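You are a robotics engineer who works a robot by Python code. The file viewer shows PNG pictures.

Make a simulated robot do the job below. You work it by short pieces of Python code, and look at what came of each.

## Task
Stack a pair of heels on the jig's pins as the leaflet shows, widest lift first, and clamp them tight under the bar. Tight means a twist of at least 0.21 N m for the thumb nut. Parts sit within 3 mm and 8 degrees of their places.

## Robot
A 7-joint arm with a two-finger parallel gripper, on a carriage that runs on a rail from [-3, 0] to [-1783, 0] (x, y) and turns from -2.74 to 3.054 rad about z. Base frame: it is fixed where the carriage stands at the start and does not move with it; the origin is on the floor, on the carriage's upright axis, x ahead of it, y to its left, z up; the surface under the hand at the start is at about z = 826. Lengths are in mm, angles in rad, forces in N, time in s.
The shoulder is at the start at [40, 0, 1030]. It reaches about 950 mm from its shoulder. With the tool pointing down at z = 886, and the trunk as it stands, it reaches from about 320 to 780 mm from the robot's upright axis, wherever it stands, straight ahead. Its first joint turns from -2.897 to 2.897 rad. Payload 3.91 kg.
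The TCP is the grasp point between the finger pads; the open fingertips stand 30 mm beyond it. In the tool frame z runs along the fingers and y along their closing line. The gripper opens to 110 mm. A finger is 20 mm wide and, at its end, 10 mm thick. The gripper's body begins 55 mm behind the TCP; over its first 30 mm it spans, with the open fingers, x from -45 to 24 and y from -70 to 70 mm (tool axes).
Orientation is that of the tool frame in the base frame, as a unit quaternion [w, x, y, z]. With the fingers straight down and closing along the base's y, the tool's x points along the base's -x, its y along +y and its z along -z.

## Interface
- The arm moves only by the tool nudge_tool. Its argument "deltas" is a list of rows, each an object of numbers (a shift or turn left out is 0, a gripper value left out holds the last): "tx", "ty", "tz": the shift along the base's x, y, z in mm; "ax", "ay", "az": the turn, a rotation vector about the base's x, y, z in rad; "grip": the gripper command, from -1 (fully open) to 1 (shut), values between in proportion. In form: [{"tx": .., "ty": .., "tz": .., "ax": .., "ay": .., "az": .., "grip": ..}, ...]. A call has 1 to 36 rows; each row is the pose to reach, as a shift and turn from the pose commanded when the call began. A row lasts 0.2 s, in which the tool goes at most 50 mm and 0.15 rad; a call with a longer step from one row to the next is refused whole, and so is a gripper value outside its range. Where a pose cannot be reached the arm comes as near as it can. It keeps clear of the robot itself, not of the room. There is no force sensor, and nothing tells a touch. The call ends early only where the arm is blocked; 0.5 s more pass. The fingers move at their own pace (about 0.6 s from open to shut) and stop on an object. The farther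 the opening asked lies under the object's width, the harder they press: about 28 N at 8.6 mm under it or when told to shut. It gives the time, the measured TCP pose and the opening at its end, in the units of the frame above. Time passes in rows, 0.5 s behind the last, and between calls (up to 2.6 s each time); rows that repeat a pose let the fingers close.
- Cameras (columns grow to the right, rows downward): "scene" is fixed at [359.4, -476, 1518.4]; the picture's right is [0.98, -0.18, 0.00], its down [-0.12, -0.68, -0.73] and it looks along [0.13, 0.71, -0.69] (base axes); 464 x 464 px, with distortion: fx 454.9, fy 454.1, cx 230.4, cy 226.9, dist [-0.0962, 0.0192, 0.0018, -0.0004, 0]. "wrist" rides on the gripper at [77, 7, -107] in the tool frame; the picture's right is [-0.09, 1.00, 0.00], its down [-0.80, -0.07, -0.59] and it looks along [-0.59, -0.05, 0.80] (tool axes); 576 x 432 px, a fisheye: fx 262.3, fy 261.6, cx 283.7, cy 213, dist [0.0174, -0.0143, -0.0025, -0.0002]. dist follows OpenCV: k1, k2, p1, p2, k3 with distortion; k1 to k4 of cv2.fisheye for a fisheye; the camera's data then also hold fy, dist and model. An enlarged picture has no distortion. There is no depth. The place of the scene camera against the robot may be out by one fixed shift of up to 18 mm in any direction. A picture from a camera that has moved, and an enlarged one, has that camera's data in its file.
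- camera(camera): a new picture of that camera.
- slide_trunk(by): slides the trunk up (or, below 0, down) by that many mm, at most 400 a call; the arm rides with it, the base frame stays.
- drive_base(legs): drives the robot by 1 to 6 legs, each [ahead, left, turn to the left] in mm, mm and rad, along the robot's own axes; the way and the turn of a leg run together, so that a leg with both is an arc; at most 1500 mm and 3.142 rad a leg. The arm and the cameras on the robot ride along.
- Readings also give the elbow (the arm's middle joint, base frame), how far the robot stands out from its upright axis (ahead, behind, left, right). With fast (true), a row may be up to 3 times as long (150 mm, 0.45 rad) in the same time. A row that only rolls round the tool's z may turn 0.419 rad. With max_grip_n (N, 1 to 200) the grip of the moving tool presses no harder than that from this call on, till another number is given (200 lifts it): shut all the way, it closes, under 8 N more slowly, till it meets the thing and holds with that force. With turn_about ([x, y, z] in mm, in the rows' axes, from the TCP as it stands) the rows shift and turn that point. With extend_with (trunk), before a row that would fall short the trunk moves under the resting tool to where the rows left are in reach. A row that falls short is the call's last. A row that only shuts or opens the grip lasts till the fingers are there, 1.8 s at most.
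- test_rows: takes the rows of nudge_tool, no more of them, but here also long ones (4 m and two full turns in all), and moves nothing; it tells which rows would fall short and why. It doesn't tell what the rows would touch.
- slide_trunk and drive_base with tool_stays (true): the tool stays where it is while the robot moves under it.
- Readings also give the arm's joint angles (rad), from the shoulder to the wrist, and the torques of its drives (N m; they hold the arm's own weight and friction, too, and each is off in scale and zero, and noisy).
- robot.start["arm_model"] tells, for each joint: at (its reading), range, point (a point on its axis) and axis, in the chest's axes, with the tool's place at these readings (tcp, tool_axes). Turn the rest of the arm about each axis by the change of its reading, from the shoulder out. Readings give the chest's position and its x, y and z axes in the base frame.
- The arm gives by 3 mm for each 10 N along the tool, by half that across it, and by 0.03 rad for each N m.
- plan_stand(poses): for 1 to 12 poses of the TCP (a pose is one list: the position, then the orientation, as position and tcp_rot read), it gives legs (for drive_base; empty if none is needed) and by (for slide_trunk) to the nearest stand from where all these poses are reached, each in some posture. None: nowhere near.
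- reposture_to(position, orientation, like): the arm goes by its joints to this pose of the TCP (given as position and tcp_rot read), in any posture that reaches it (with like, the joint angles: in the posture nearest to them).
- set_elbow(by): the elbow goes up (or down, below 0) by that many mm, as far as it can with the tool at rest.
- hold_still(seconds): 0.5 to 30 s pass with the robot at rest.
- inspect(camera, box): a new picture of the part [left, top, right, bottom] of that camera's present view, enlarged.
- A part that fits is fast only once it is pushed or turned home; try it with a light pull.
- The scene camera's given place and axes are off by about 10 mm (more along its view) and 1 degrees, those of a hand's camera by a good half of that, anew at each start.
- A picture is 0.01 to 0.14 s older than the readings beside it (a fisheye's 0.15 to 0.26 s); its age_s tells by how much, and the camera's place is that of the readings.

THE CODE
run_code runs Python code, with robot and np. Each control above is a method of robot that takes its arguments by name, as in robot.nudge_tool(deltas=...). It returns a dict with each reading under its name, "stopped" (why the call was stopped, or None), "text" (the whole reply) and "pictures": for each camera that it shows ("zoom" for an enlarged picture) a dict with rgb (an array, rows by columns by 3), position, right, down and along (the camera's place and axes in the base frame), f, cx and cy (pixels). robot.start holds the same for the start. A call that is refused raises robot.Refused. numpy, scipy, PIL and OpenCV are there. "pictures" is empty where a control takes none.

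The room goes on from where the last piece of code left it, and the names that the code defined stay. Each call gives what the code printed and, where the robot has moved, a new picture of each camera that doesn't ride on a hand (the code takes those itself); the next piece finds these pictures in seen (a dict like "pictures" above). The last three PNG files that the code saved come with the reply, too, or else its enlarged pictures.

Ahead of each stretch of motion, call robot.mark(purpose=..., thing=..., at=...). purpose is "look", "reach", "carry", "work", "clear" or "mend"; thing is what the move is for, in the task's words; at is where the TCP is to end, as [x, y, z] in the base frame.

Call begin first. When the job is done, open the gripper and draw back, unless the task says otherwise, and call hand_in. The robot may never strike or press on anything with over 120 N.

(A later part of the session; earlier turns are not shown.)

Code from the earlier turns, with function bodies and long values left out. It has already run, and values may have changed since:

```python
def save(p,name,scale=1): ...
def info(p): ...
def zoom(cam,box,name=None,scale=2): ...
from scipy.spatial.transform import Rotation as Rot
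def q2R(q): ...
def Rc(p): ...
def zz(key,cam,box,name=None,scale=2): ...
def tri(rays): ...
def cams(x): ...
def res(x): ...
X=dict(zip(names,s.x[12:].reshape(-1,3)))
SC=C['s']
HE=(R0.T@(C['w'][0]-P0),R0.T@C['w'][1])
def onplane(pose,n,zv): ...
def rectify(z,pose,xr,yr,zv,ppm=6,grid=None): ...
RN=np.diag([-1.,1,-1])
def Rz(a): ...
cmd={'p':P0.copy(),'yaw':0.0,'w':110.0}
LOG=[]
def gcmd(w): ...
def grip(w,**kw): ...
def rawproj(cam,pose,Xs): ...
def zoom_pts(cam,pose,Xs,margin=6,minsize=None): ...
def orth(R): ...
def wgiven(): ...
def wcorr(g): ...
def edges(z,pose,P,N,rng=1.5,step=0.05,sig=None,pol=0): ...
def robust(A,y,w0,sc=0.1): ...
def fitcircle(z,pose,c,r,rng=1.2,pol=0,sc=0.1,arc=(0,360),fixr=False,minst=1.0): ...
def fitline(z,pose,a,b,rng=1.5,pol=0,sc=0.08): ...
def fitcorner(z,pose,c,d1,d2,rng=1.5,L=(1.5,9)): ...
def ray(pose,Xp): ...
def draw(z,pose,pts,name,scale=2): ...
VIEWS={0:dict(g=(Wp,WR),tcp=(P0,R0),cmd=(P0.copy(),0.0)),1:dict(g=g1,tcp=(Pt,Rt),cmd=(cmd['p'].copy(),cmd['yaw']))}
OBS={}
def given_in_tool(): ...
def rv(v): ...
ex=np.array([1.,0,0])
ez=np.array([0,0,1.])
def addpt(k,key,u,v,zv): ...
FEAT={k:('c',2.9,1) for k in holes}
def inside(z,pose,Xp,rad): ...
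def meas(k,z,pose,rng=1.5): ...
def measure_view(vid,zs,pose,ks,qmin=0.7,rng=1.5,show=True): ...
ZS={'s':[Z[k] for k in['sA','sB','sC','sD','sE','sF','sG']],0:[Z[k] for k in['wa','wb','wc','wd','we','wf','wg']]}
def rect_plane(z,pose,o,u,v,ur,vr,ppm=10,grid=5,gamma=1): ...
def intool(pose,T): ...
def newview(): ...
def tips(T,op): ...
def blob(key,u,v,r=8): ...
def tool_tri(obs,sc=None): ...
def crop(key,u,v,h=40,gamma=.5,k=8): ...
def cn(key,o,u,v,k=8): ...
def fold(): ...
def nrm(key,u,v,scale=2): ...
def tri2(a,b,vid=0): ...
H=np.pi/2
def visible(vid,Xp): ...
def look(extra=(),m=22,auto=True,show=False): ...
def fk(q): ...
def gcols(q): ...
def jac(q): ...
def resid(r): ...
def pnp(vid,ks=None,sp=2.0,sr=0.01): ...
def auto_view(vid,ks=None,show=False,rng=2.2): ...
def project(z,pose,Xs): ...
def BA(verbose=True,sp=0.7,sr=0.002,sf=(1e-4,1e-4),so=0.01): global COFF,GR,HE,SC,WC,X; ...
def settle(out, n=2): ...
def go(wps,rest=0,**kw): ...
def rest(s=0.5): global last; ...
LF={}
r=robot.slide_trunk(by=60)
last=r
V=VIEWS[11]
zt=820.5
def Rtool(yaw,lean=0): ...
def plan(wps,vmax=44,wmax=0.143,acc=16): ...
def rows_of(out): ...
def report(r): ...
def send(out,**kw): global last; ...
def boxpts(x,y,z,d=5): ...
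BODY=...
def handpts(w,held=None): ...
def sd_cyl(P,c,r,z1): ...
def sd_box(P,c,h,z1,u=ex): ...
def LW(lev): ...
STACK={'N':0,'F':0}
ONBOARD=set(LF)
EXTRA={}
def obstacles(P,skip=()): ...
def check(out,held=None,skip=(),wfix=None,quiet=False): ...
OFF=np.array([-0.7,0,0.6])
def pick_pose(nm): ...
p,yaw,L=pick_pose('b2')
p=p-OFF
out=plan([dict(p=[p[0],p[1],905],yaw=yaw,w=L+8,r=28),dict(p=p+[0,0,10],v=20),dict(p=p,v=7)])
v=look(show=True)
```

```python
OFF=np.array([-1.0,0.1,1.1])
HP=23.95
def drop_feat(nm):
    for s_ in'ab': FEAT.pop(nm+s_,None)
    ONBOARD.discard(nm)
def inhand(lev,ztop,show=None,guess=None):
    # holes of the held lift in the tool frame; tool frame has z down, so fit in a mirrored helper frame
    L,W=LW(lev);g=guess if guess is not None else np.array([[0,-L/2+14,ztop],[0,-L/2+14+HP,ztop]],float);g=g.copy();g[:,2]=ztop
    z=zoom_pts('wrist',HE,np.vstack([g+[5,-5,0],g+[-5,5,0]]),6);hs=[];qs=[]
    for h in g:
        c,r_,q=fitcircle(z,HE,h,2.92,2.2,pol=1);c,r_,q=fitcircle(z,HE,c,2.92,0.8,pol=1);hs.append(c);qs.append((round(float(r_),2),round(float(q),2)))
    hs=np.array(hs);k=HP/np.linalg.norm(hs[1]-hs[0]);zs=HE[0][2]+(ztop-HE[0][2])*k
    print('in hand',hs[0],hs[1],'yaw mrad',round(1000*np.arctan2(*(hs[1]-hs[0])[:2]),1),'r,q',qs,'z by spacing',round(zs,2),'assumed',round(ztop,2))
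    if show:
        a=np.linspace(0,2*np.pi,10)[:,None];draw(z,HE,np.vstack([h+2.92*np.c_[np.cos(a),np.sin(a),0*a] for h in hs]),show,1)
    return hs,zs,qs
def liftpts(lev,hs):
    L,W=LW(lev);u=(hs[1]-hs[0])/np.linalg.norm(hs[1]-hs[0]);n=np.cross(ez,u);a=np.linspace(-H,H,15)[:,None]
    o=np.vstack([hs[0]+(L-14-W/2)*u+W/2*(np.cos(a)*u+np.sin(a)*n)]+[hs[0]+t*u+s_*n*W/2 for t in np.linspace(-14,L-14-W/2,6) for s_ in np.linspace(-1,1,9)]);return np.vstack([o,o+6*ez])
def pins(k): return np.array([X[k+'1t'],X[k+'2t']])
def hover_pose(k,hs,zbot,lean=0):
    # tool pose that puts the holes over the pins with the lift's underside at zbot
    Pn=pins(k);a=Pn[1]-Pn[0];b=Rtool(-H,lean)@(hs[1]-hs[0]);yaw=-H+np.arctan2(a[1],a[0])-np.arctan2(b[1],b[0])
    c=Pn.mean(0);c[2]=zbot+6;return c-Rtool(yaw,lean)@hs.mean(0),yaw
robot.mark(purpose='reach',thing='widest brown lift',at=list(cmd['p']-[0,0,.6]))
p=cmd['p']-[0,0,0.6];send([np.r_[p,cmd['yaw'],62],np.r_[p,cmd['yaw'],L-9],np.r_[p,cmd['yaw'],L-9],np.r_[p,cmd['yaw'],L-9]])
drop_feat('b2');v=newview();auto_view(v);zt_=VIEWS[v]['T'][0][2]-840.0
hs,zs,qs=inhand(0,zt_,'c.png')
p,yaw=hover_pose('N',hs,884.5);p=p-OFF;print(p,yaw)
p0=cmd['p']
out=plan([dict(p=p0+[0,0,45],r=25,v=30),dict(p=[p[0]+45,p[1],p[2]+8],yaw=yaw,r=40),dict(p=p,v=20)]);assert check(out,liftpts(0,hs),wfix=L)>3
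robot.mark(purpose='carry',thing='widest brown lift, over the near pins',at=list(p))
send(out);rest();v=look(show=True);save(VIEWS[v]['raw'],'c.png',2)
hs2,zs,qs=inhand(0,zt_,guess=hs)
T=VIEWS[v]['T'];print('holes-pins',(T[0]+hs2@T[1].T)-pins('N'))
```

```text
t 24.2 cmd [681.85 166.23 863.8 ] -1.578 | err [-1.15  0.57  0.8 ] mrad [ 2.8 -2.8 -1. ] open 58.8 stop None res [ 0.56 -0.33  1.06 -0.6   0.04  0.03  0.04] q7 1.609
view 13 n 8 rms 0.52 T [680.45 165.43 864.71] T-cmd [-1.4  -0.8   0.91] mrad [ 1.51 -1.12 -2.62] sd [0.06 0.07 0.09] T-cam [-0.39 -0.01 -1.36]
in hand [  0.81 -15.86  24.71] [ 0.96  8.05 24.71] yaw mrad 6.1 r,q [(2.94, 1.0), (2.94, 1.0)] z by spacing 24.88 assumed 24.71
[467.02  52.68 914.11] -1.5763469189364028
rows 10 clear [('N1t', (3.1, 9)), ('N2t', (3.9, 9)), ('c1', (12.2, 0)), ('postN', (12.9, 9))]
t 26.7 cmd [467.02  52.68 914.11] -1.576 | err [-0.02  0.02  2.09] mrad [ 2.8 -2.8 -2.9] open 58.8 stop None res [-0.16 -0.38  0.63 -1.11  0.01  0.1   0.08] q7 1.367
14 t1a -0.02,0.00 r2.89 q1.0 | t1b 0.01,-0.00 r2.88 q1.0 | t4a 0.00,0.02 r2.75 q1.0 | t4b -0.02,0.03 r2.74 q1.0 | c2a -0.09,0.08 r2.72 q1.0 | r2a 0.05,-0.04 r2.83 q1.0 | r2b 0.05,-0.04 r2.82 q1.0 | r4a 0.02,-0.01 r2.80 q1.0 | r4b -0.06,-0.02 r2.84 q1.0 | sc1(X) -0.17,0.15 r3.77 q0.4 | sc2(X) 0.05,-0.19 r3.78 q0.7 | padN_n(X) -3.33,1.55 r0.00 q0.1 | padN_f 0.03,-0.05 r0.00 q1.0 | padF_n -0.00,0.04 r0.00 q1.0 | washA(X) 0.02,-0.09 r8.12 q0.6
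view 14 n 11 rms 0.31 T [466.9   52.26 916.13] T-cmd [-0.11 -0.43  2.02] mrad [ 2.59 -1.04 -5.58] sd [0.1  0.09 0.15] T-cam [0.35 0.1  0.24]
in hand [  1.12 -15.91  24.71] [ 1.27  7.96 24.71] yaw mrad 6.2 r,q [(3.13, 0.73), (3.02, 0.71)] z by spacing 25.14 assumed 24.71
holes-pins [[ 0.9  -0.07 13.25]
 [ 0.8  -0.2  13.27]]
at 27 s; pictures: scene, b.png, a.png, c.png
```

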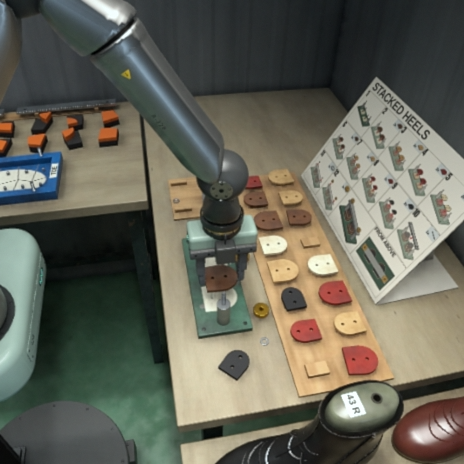

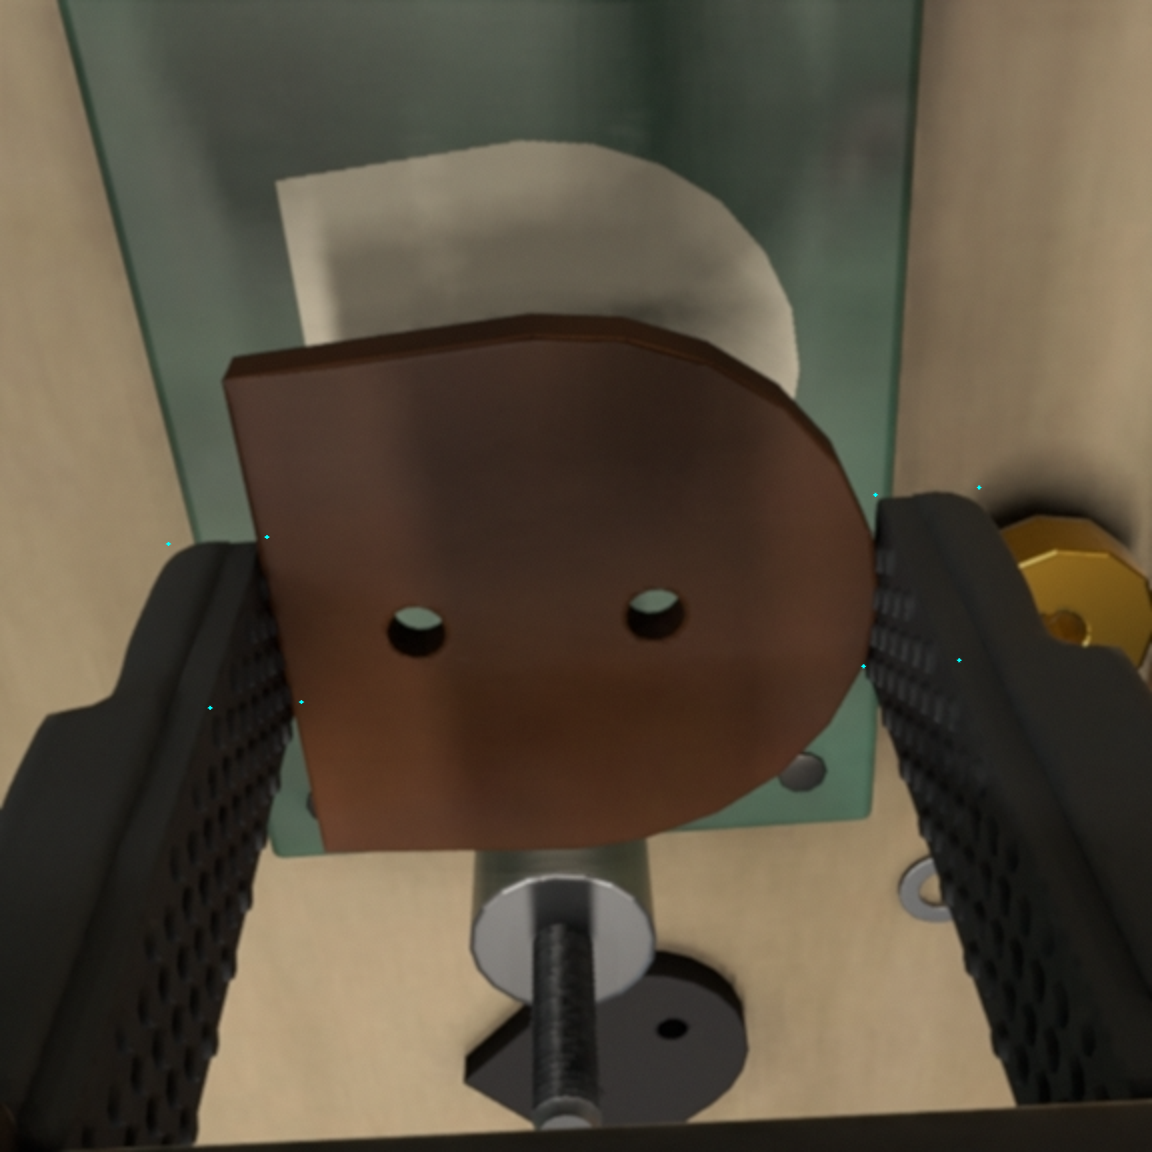

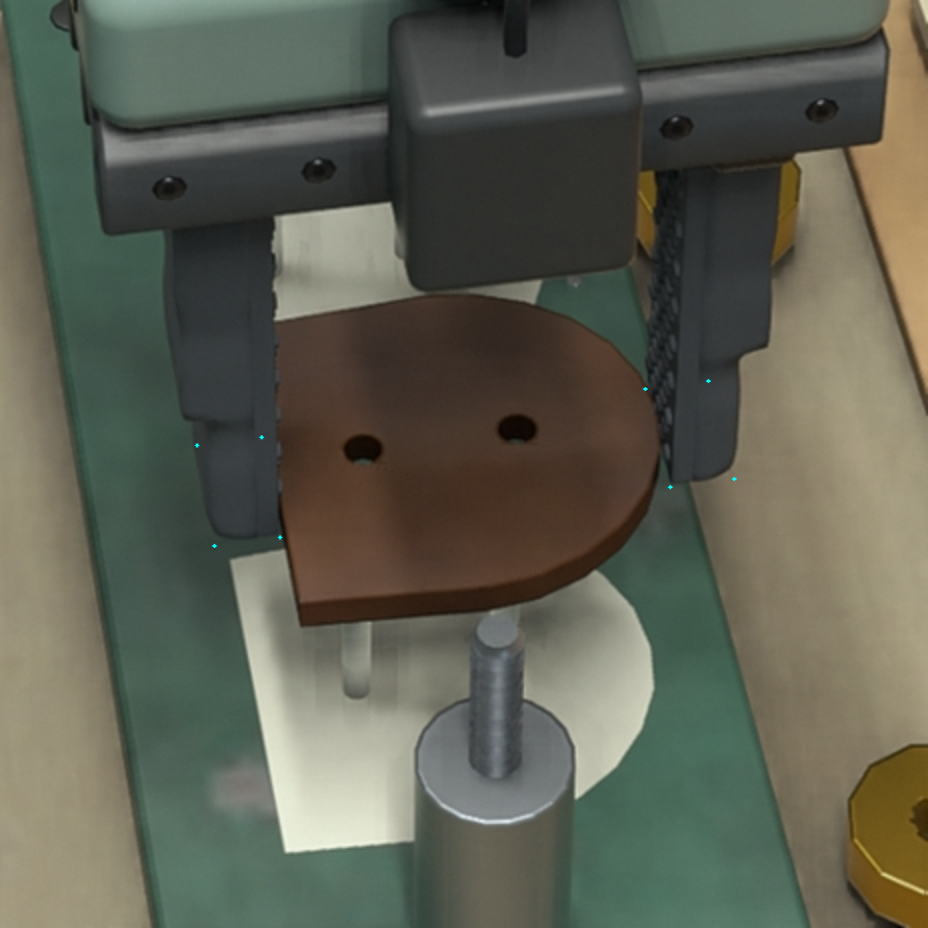

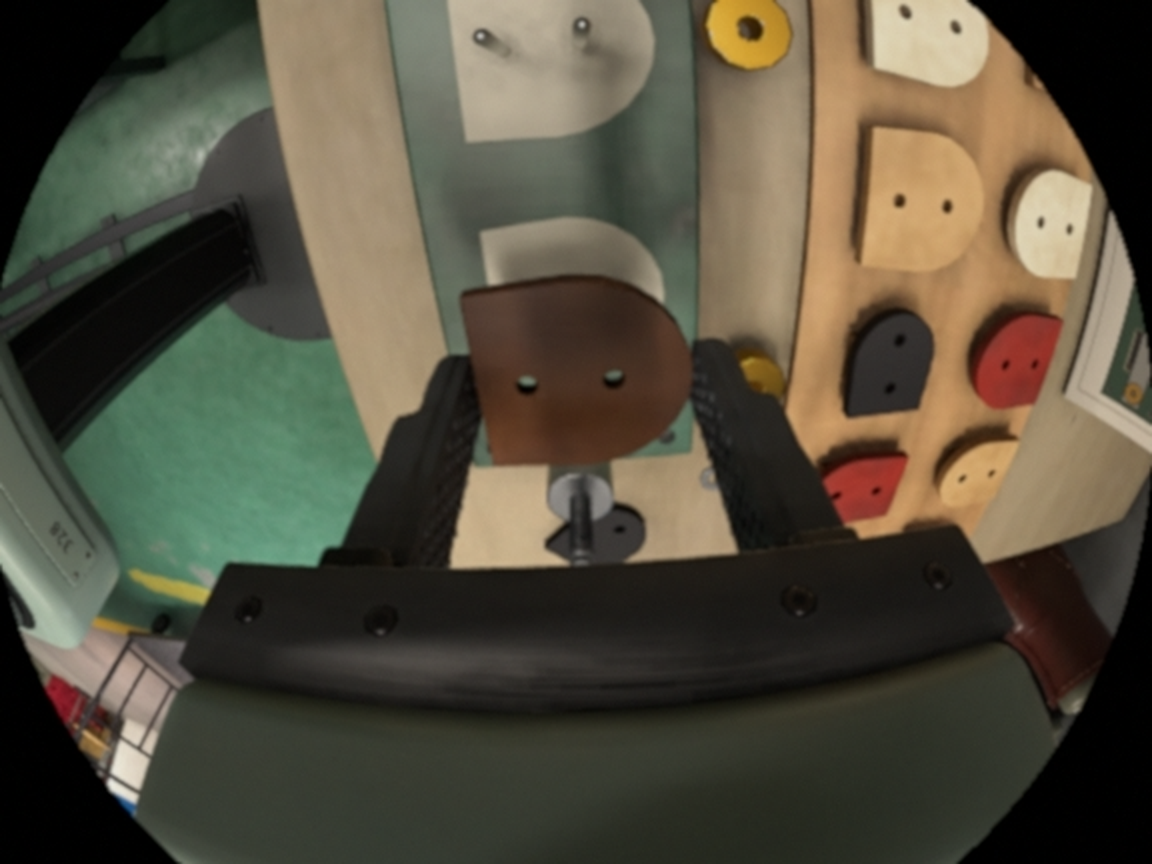

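```python
def inhand(lev,ztop,show=None,guess=None,pol=0,rng=2.2):
    L,W=LW(lev);g=guess if guess is not None else np.array([[0,-L/2+14,ztop],[0,-L/2+14+HP,ztop]],float);g=g.copy();g[:,2]=ztop
    z=zoom_pts('wrist',HE,np.vstack([g+[5,-5,0],g+[-5,5,0]]),6);hs=[];qs=[]
    for h in g:
        c=h
        if rng>1: c,r_,q=fitcircle(z,HE,h,2.92,rng,pol=1)
        c,r_,q=fitcircle(z,HE,c,2.92,0.7,pol=pol);hs.append(c);qs.append((round(float(r_),2),round(float(q),2)))
    hs=np.array(hs);k=HP/np.linalg.norm(hs[1]-hs[0]);zs=HE[0][2]+(ztop-HE[0][2])*k
    print('in hand',hs[0],hs[1],'yaw mrad',round(1000*np.arctan2(*(hs[1]-hs[0])[:2]),1),'r,q',qs,'z by spacing',round(zs,2),'assumed',round(ztop,2))
    if show:
        a=np.linspace(0,2*np.pi,10)[:,None];draw(z,HE,np.vstack([h+2.92*np.c_[np.cos(a),np.sin(a),0*a] for h in hs]),show,1)
    return hs,zs,qs
def scene_holes(v,hs,k):
    T=VIEWS[v]['T'];Hw=T[0]+hs@T[1].T;z=VIEWS[v]['zs'];o=[]
    for h in Hw:
        c,r_,q=fitcircle(z,SC,h,2.9,1.3);o.append(c)
    o=np.array(o);print('wrist holes-pins',(Hw-pins(k))[:,:2].ravel(),'scene holes-pins',(o-pins(k))[:,:2].ravel(),'q',round(q,2));return Hw,o
hs2,zs,qs=inhand(0,zt_,guess=hs,rng=.7)
Hw,Hs=scene_holes(14,hs2,'N')
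e=(Hw-pins('N')).mean(0);dy=np.arctan2(*(Hw[1]-Hw[0])[1::-1])-np.arctan2(*(pins('N')[1]-pins('N')[0])[1::-1]);print(e,dy)
p=cmd['p']-[e[0],e[1],0]
robot.mark(purpose='carry',thing='widest brown lift, onto the near pins',at=list(p-[0,0,17]))
out=plan([dict(p=p-[0,0,2],yaw=cmd['yaw']-dy,v=3,r=1),dict(p=p-[0,0,17],v=5)]);print(out)
send(out);rest();v=look()
hs3,zs,qs=inhand(0,zt_,guess=hs2,rng=.7);scene_holes(v,hs2,'N')
```

```text
in hand [  0.85 -15.84  24.71] [ 1.08  8.04 24.71] yaw mrad 9.3 r,q [(2.93, 1.0), (2.88, 0.94)] z by spacing 25.04 assumed 24.71
wrist holes-pins [ 0.97 -0.33  0.88 -0.39] scene holes-pins [ 1.05 -0.53  0.98 -0.69] q 0.94
[ 0.92 -0.36 13.26] -0.0023149734977201937
[[466.09  53.04 910.93  -1.57  50.7    0.  ]
 [466.09  53.04 906.19  -1.57  50.7    0.  ]
 [466.09  53.04 901.45  -1.57  50.7    0.  ]
 [466.09  53.04 897.11  -1.57  50.7    0.  ]]
t 28.5 cmd [466.09  53.04 897.11] -1.574 | err [ 1.41 -0.24 -1.21] mrad [0.  0.  0.4] open 58.8 stop None res [ 0.46 -0.97  0.96 -0.45  0.15 -0.04  0.  ] q7 1.339
view 15 n 11 rms 0.29 T [466.43  53.39 896.96] T-cmd [ 0.34  0.34 -0.15] mrad [ 2.62 -1.35  0.87] sd [0.08 0.08 0.11] T-cam [-0.33 -0.01  0.37]
in hand [  0.83 -15.86  24.71] [ 1.    8.09 24.71] yaw mrad 7.1 r,q [(2.97, 0.69), (2.94, 0.6)] z by spacing 24.7 assumed 24.71
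wrist holes-pins [0.5  0.66 0.42 0.81] scene holes-pins [0.38 0.69 0.39 0.61] q 0.75
at 29 s; pictures: scene, b.png, a.png
```

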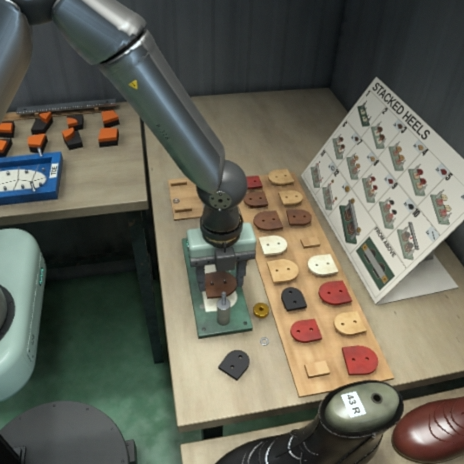

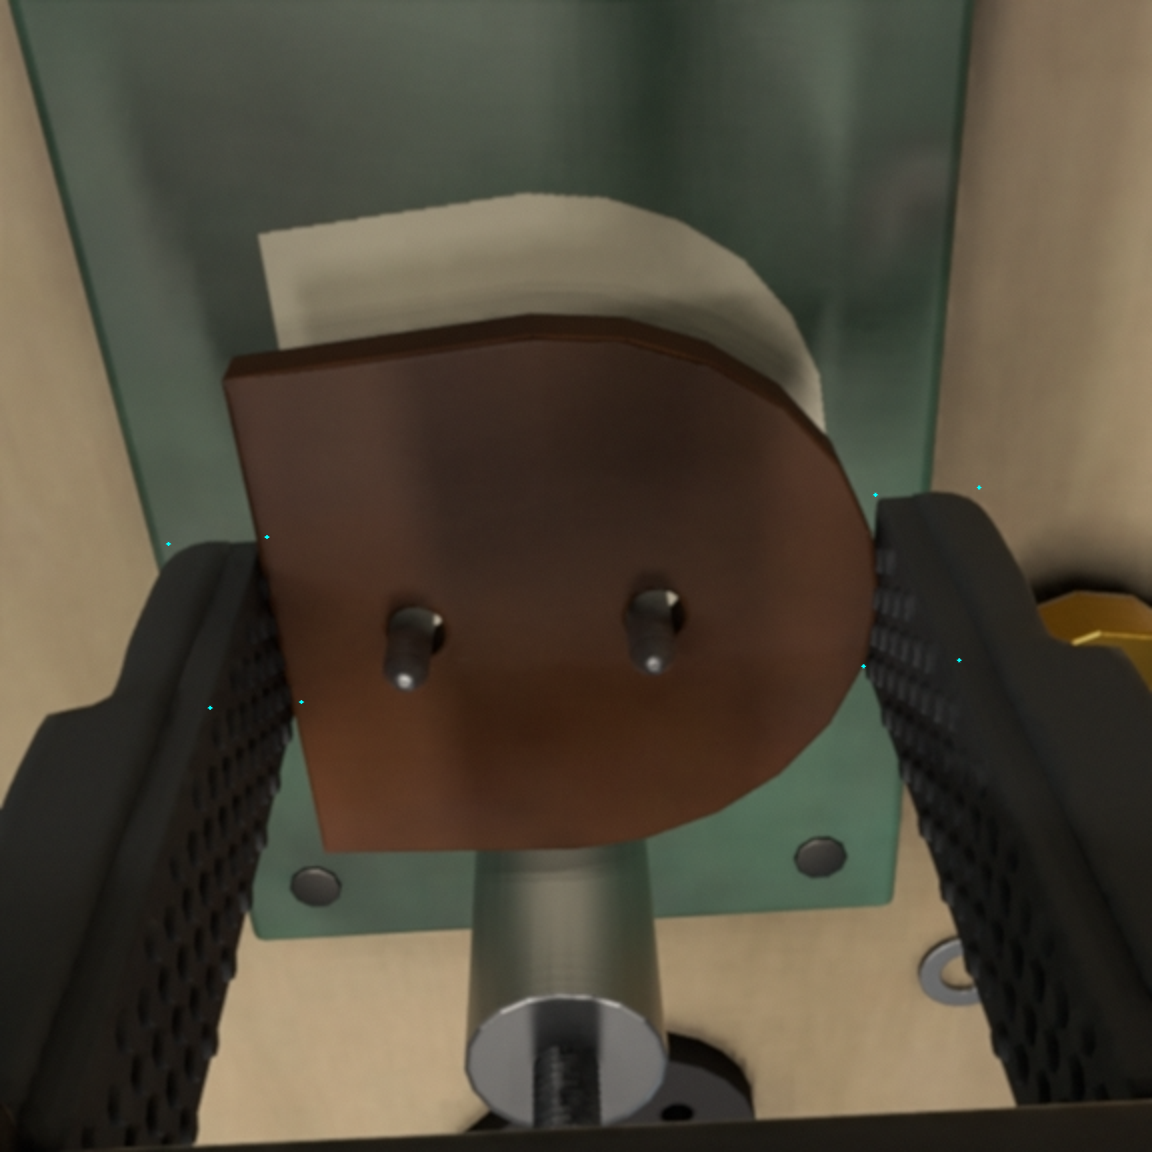

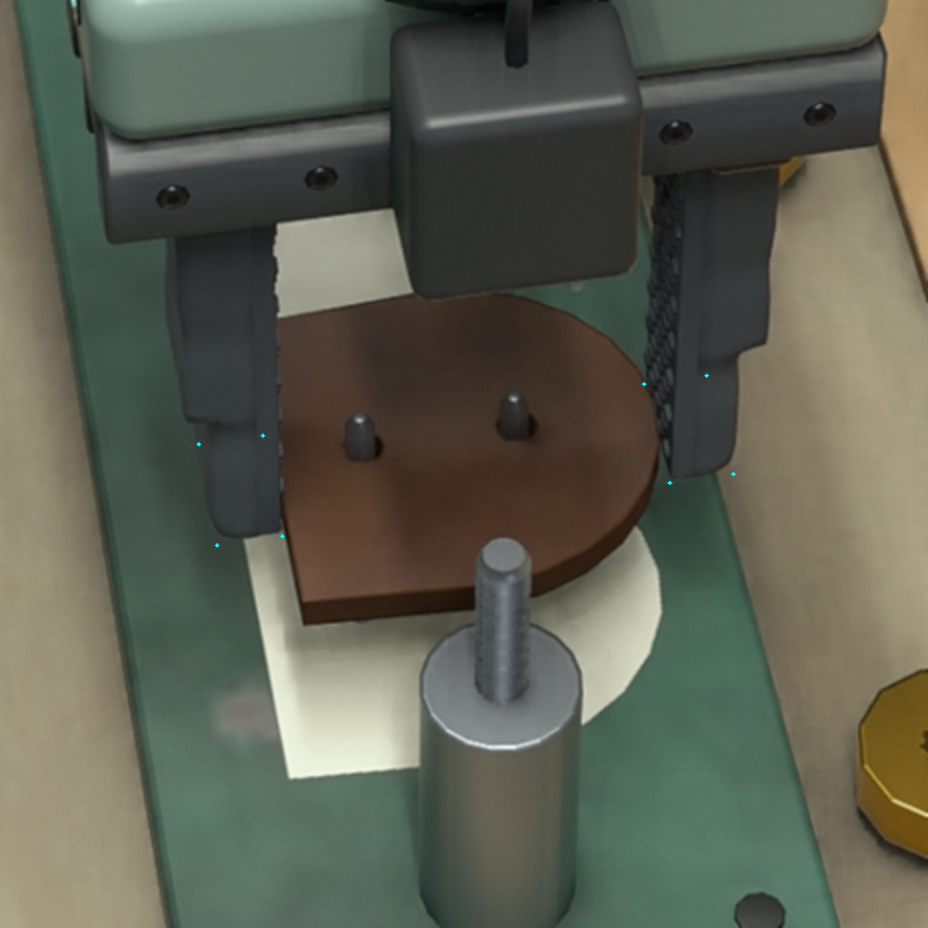

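```python
p=cmd['p']-[0.4,0.65,0];zs_=X['padN_n'][2]+6+zt_-0.3
robot.mark(purpose='carry',thing='widest brown lift, down onto the near pad',at=[p[0],p[1],zs_])
go([dict(p=p-[0,0,6],v=10,r=3),dict(p=[p[0],p[1],zs_+6],v=13),dict(p=[p[0],p[1],zs_],v=4)]);rest();v=look()
hs3,zs,qs=inhand(0,zt_,guess=hs2,rng=.7);T=VIEWS[v]['T'];print((T[0]+hs2@T[1].T)-pins('N'),'top',(T[0]+hs2@T[1].T)[:,2])
```

```text
t 30.2 cmd [465.69  52.39 862.56] -1.574 | err [-0.89 -0.29  1.14] mrad [ 4.2 -1.4 -1. ] open 58.8 stop None res [ 0.7  -0.21  0.86 -0.43 -0.08  0.07  0.02] q7 1.292
view 16 n 9 rms 0.33 T [465.07  52.01 863.53] T-cmd [-0.62 -0.38  0.98] mrad [ 3.81 -1.51  0.26] sd [0.06 0.07 0.1 ] T-cam [-0.06 -0.72 -1.26]
in hand [  0.77 -15.64  24.71] [ 1.06  8.09 24.71] yaw mrad 12.2 r,q [(3.14, 0.69), (3.36, 0.52)] z by spacing 25.82 assumed 24.71
[[ -0.86  -0.67 -39.36]
 [ -0.94  -0.53 -39.32]] top [838.8  838.84]
at 31 s; pictures: scene, b.png, a.png
```

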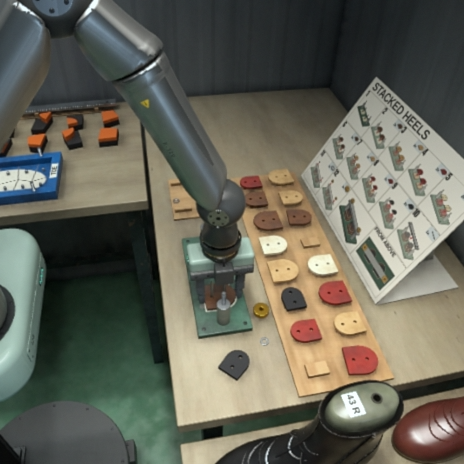

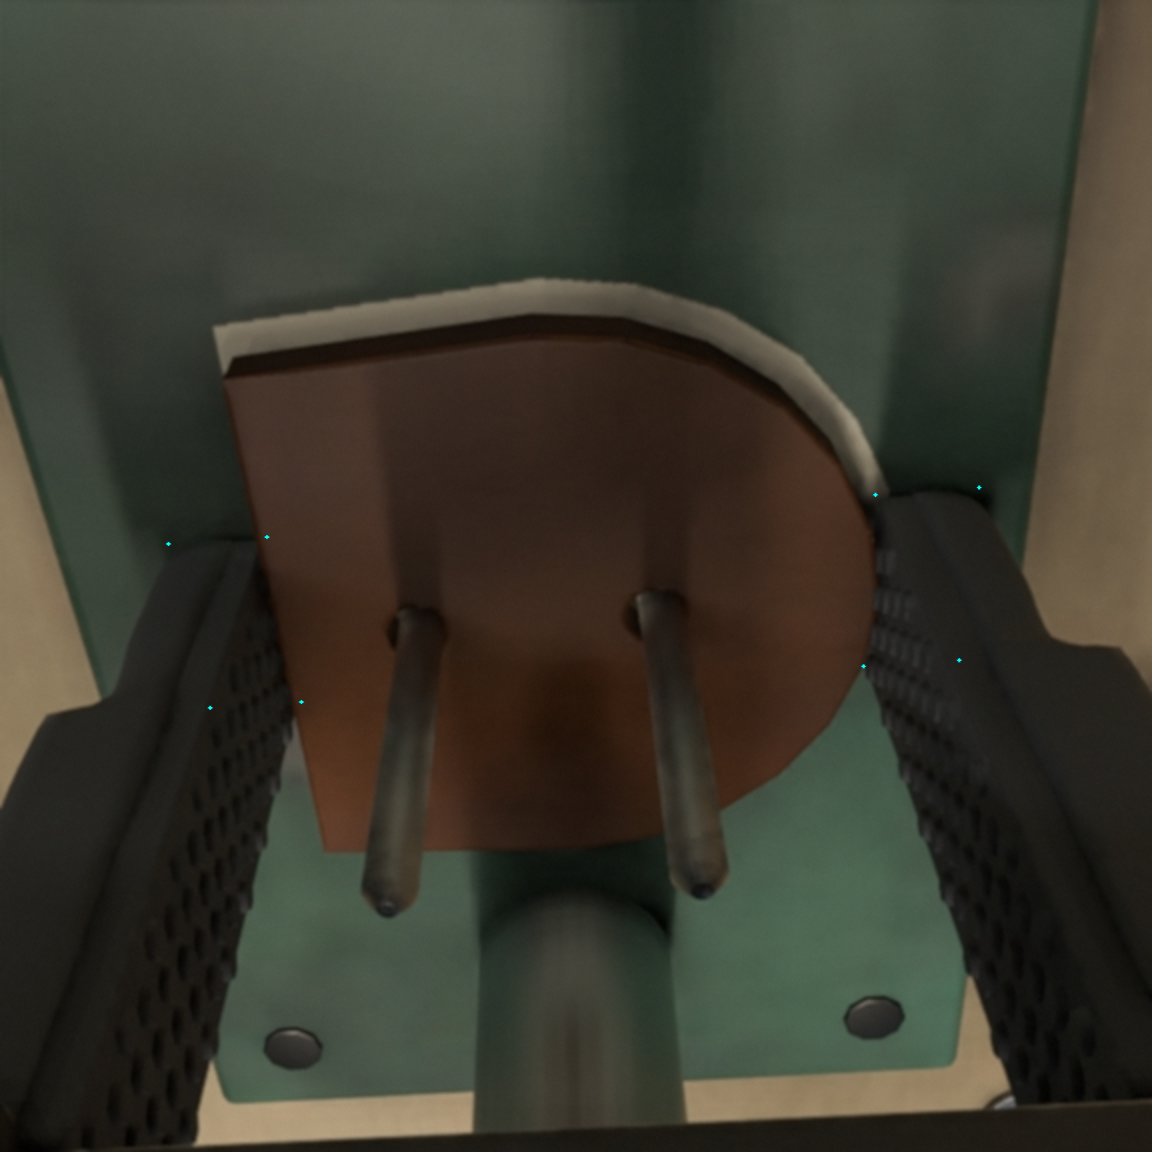

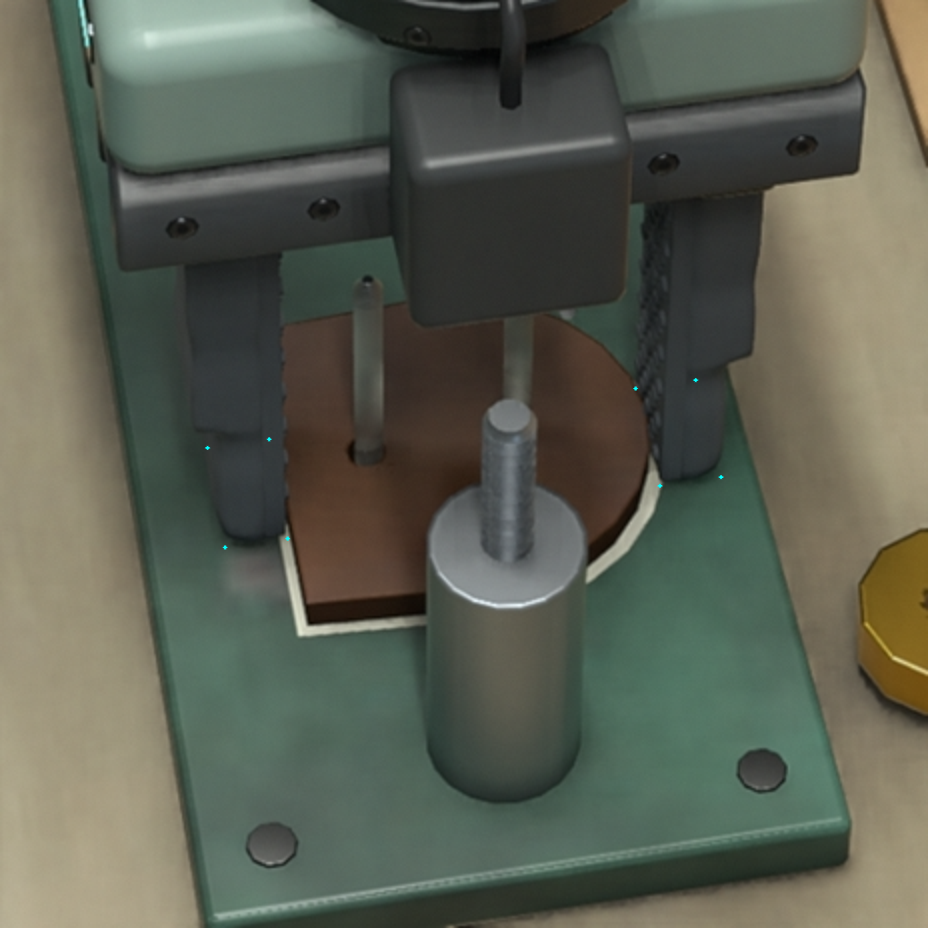

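```python
NAME={0:'widest brown lift',1:'wide tan lift',2:'wide red lift',3:'cream lift',4:'narrow brown lift',5:'narrow tan lift',6:'narrow red lift',7:'black top lift'}
HEEL={'N':'near','F':'far'}
S={}
def release(k,lev,dp=(0,0,0)):
    L,W=LW(lev);robot.mark(purpose='clear',thing=NAME[lev],at=list(cmd['p']+dp))
    if np.linalg.norm(dp)>0.05:
        p=cmd['p']+dp;send([np.r_[p,cmd['yaw'],cmd['w']],np.r_[p,cmd['yaw'],cmd['w']],np.r_[p,cmd['yaw'],L+8]])
    else: grip(L+8)
    STACK[k]+=1
def reach(nm,lean=0,dtool=(0,0,0),dry=False):
    F=LF[nm];p,yaw,L=pick_pose(nm);p=p-OFF+Rtool(yaw,lean)@np.array(dtool,float)
    if lean: p=p+Rtool(yaw)@[0,0,30]-Rtool(yaw,lean)@[0,0,30]+[0,0,abs(lean)*8]
    p0=cmd['p'].copy();best=None
    for zup,xm in[(928,0),(938,0),(950,0),(928,40),(940,40),(955,40),(965,40)]:
        wp=[dict(p=[p0[0],p0[1],max(zup,p0[2]+22)],r=max(8,min(zup-912,25)),v=30)]
        f=xm/max(np.linalg.norm(p[:2]-p0[:2]),1)
        if xm: wp.append(dict(p=[p0[0]+xm,p0[1],zup],yaw=cmd['yaw']+(yaw-cmd['yaw'])*f*.5,r=30))
        wp+=[dict(p=[p[0],p[1],900],yaw=yaw,w=L+8,lean=lean,r=20),dict(p=p+[0,0,9],v=20),dict(p=p,v=7)]
        out=plan(wp)
        if check(out,skip=[nm,'stackN','stackF']+list(ONBOARD),quiet=True)>7 and check(out,quiet=True)>1.5: best=out;break
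    if best is None: check(out);raise RuntimeError('no path')
    check(best);t=robot.test_rows(deltas=rows_of(best[:36]))['text']
    if dry or 'every row' not in t: print(t);return None
    robot.mark(purpose='reach',thing=NAME[F['lev']],at=list(p));send(best);return True
def take(nm):
    F=LF[nm];lev=F['lev'];L,W=LW(lev)
    if cmd['lean']: return grip(L-9)
    grip(L-9);drop_feat(nm);v=newview();auto_view(v);T=VIEWS[v]['T'];zt=T[0][2]-F['h1'][2]
    Hw=np.array([F['h1'],F['h1']+HP*F['u']]);g=(Hw-T[0])@T[1];g[:,1]+=(-L/2+14)-g[0,1]
    hs,zs,qs=inhand(lev,zt,guess=g);S.update(nm=nm,lev=lev,hs=hs,zt=zt,L=L)
    assert abs(last['opening']-(L-0.9))<1.2,'opening';assert min(q for _,q in qs)>.7 and abs(zs-zt)<0.9
OFFH=np.array([-0.1,-0.1,1.2]);OFFD=np.array([-0.15,0,0.6])
def carry(k,lean=0):
    lev,hs,L=S['lev'],S['hs'],S['L'];p,yaw=hover_pose(k,hs,885.0,lean);p=p-OFFH;p0=cmd['p'].copy();best=None
    for zz_,xm in[(8,45),(8,65),(14,80),(30,80),(45,60)]:
        a=np.array([p0[0],p0[1],905.]);b=np.array([p[0]+xm,p[1],p[2]+zz_]);rest_=max(0,min(1,xm/(xm+np.linalg.norm(b-a))))*(0.5 if zz_<20 else 1)
        out=plan([dict(p=a,r=22,v=28),dict(p=b,yaw=yaw+(cmd['yaw']-yaw)*rest_*.3,r=40),dict(p=p,yaw=yaw,v=24)])
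        if check(out,liftpts(lev,hs),skip=list(ONBOARD)+[k+'1t',k+'2t'],wfix=L,quiet=True)>8 and check(out,liftpts(lev,hs),wfix=L,quiet=True)>1.5: best=out;break
    if best is None: check(out,liftpts(lev,hs),wfix=L);raise RuntimeError('no path')
    check(best,liftpts(lev,hs),wfix=L);t=robot.test_rows(deltas=rows_of(best[:36]))['text'];assert 'every row' in t,t
    robot.mark(purpose='carry',thing=f'{NAME[lev]}, onto the {HEEL[k]} pins',at=list(p));send(best);rest()
    v=look();hs2,zs,qs=inhand(lev,S['zt'],guess=hs,rng=.7) if not lean else (hs,0,0);S.update(v=v,k=k,hs2=hs2);S['Hw'],S['Hs']=scene_holes(v,hs2,k)
release('N',0,np.array([0.5,0.3,-0.7]))
reach('b1');take('b1');v=look(auto=False)
```

```text
t 31.6 cmd [466.19  52.69 861.86] -1.574 | err [ 0.61 -0.79  0.74] mrad [ 4.2 -1.4 -1. ] open 67.9 stop None res [ 0.23 -0.39  0.78 -0.67 -0.    0.02  0.06] q7 1.292
rows 28 clear [('b1', (3.0, 26)), ('b3', (3.1, 26)), ('stackN', (3.8, 0)), ('studN', (11.2, 0))]
t 37.6 cmd [605.99 240.94 863.9 ] 1.581 | err [-1.29 -0.34  2.5 ] mrad [-1.4  1.4 -1.6] open 67.9 stop None res [ 0.27  0.23  0.56 -0.21  0.02 -0.04  0.09] q7 -0.942
t 38.1 cmd [605.99 240.94 863.9 ] 1.581 | err [-0.09  1.06  1.1 ] mrad [-1.4  1.4 -1.6] open 59.0 stop None res [ 0.24 -0.58  0.47 -0.07 -0.03  0.02  0.11] q7 -0.942
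view 17 n 6 rms 0.38 T [606.31 240.4  865.18] T-cmd [ 0.32 -0.54  1.28] mrad [ 0.18 -0.85 -0.94] sd [0.07 0.11 0.08] T-cam [-0.07  0.42  0.26]
in hand [ -0.82 -15.82  25.18] [-0.8   8.12 25.18] yaw mrad 0.8 r,q [(2.96, 1.0), (2.95, 0.83)] z by spacing 25.22 assumed 25.18
at 38 s; pictures: scene, b.png, a.png
```

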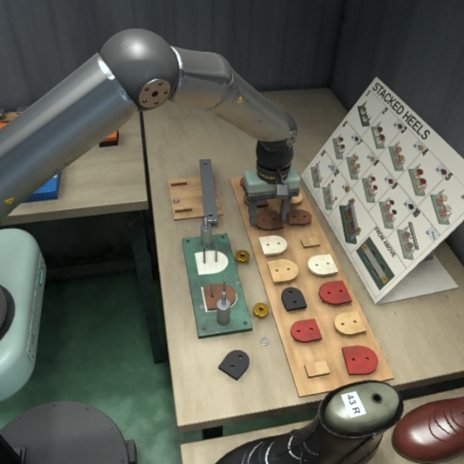

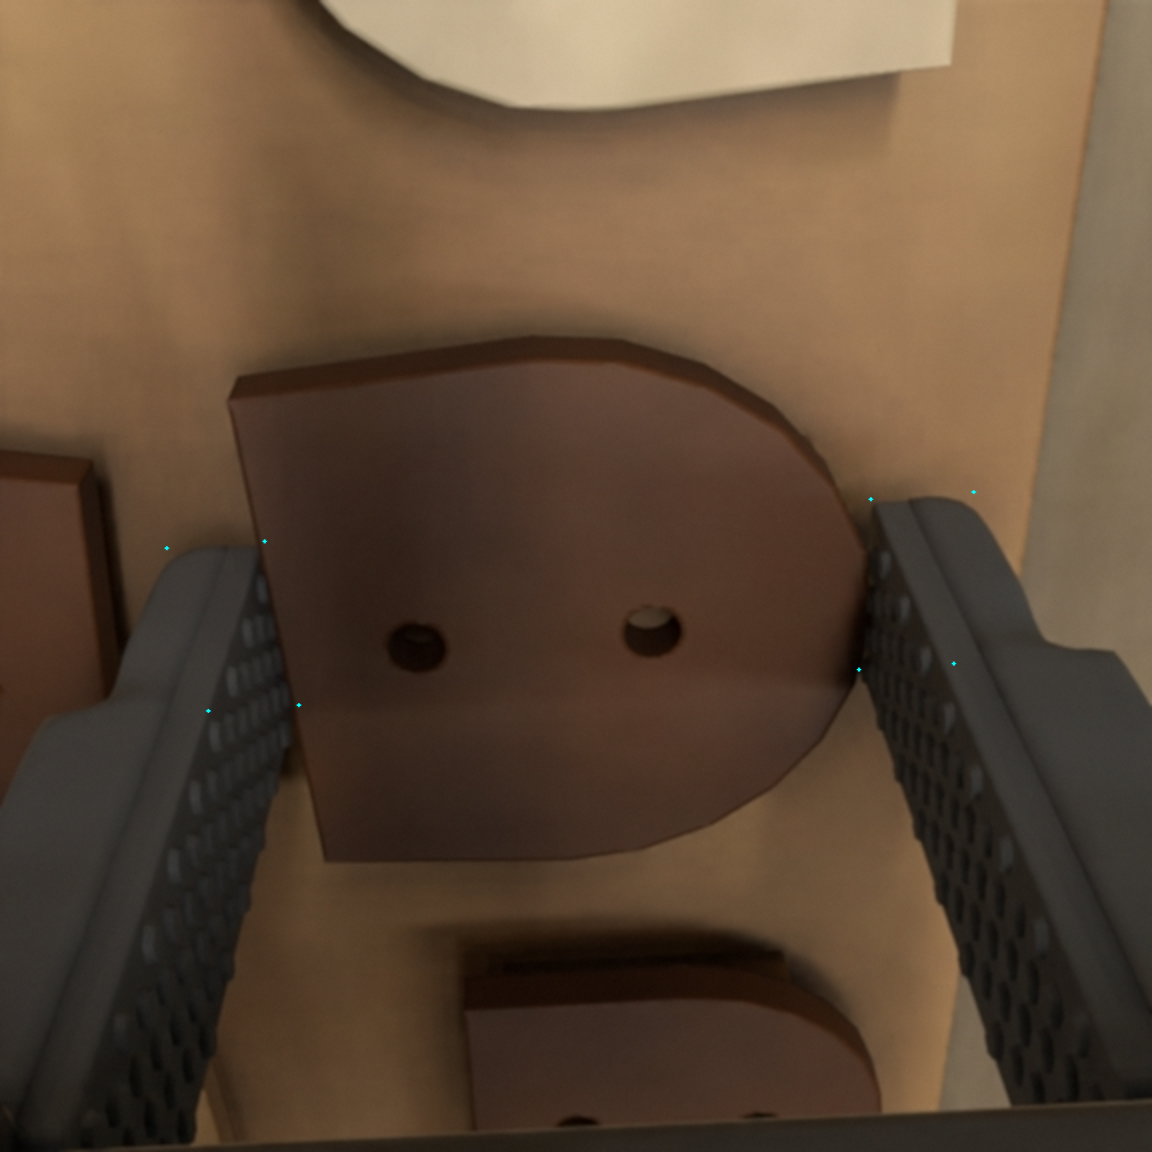

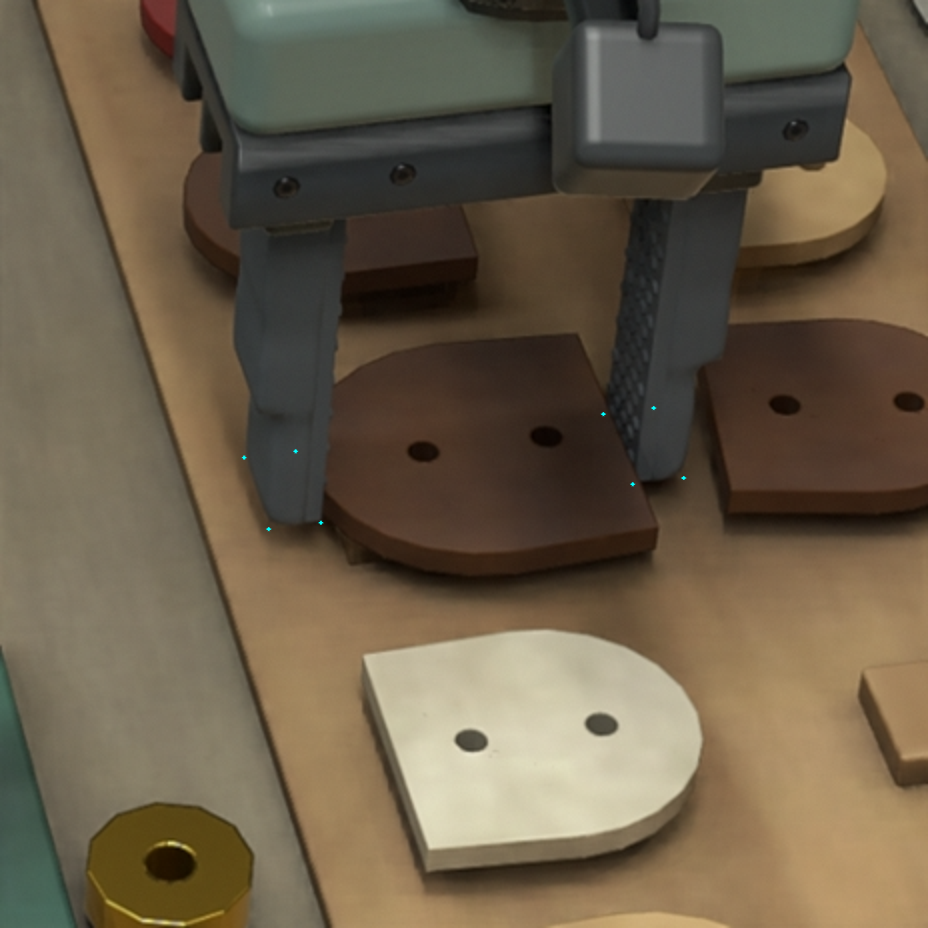

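```python
def fitcorner(z,pose,c,d1,d2,rng=1.5,L=(1.5,9),bright=-1):
    o=[]
    for a,b in((d1,d2),(d2,d1)):
        n=np.array([a[1],-a[0],0]);pol=int(bright*(1 if n@b<0 else -1))
        o.append(fitline(z,pose,c+L[0]*a,c+L[1]*a,rng,pol=pol))
    (a1,b1,q1),(a2,b2,q2)=o
    k=np.linalg.solve(np.c_[(b1-a1)[:2],(a2-b2)[:2]],(a2-a1)[:2]);return a1+k[0]*(b1-a1),min(q1,q2)
def meas(k,z,pose,rng=1.5):
    F=FEAT[k]
    if F[0]=='c': c,r,q=fitcircle(z,pose,X[k],F[1],rng,pol=F[2]);return c,q,r
    c,q=fitcorner(z,pose,X[k],F[1],F[2],rng,L=(1.5,10),bright=F[3] if len(F)>3 else -1);return c,q,0
carry('F');auto_view(S['v'],show=True);save(VIEWS[S['v']]['raw'],'c.png',2)
```

```text
rows 26 clear [('F1t', (3.5, 25)), ('F2t', (4.4, 25)), ('b3', (7.1, 0)), ('postF', (12.9, 25))]
t 43.8 cmd [466.11 146.45 914.98] -1.572 | err [-0.21 -0.65  1.52] mrad [-4.2 -1.4  1.2] open 59.2 stop None res [ 0.01  0.13  1.21 -0.35  0.01  0.07  0.08] q7 1.59
view 19 n 11 rms 0.56 T [465.74 146.49 916.18] T-cmd [-0.36  0.04  1.2 ] mrad [-3.64 -1.91  2.5 ] sd [0.12 0.13 0.18] T-cam [ 0.24 -1.21 -0.69]
in hand [ -0.79 -15.87  25.18] [-0.79  8.06 25.18] yaw mrad 0.0 r,q [(2.95, 1.0), (2.95, 0.98)] z by spacing 25.28 assumed 25.18
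wrist holes-pins [-0.18  0.04 -0.35  0.08] scene holes-pins [ 0.08  0.41 -0.09  0.31] q 1.0
19 t1a -0.07,0.02 r2.87 q1.0 | t1b -0.00,0.00 r2.88 q1.0 | c1a -0.06,0.02 r2.87 q1.0 | c1b 0.02,0.04 r2.86 q1.0 | c2a -0.01,-0.01 r2.77 q1.0 | c2b 0.03,0.00 r2.77 q1.0 | r2a 0.08,-0.11 r2.81 q1.0 | r2b -0.07,0.03 r2.71 q1.0 | sc3 -0.11,-0.07 r3.69 q0.9 | sc4 0.23,0.14 r3.71 q0.9 | padN_n(X) -0.10,0.10 r0.00 q0.1 | padN_f(X) 0.00,-0.70 r0.00 q0.0 | padF_n(X) -0.03,0.81 r0.00 q0.1 | padF_f 0.03,-0.03 r0.00 q1.0
view 19 n 11 rms 0.53 T [465.74 146.5  916.19] T-cmd [-0.37  0.04  1.21] mrad [-3.65 -1.89  2.49] sd [0.12 0.13 0.17] T-cam [ 0.24 -1.2  -0.68]
at 44 s; pictures: scene, b.png, a.png, c.png
```

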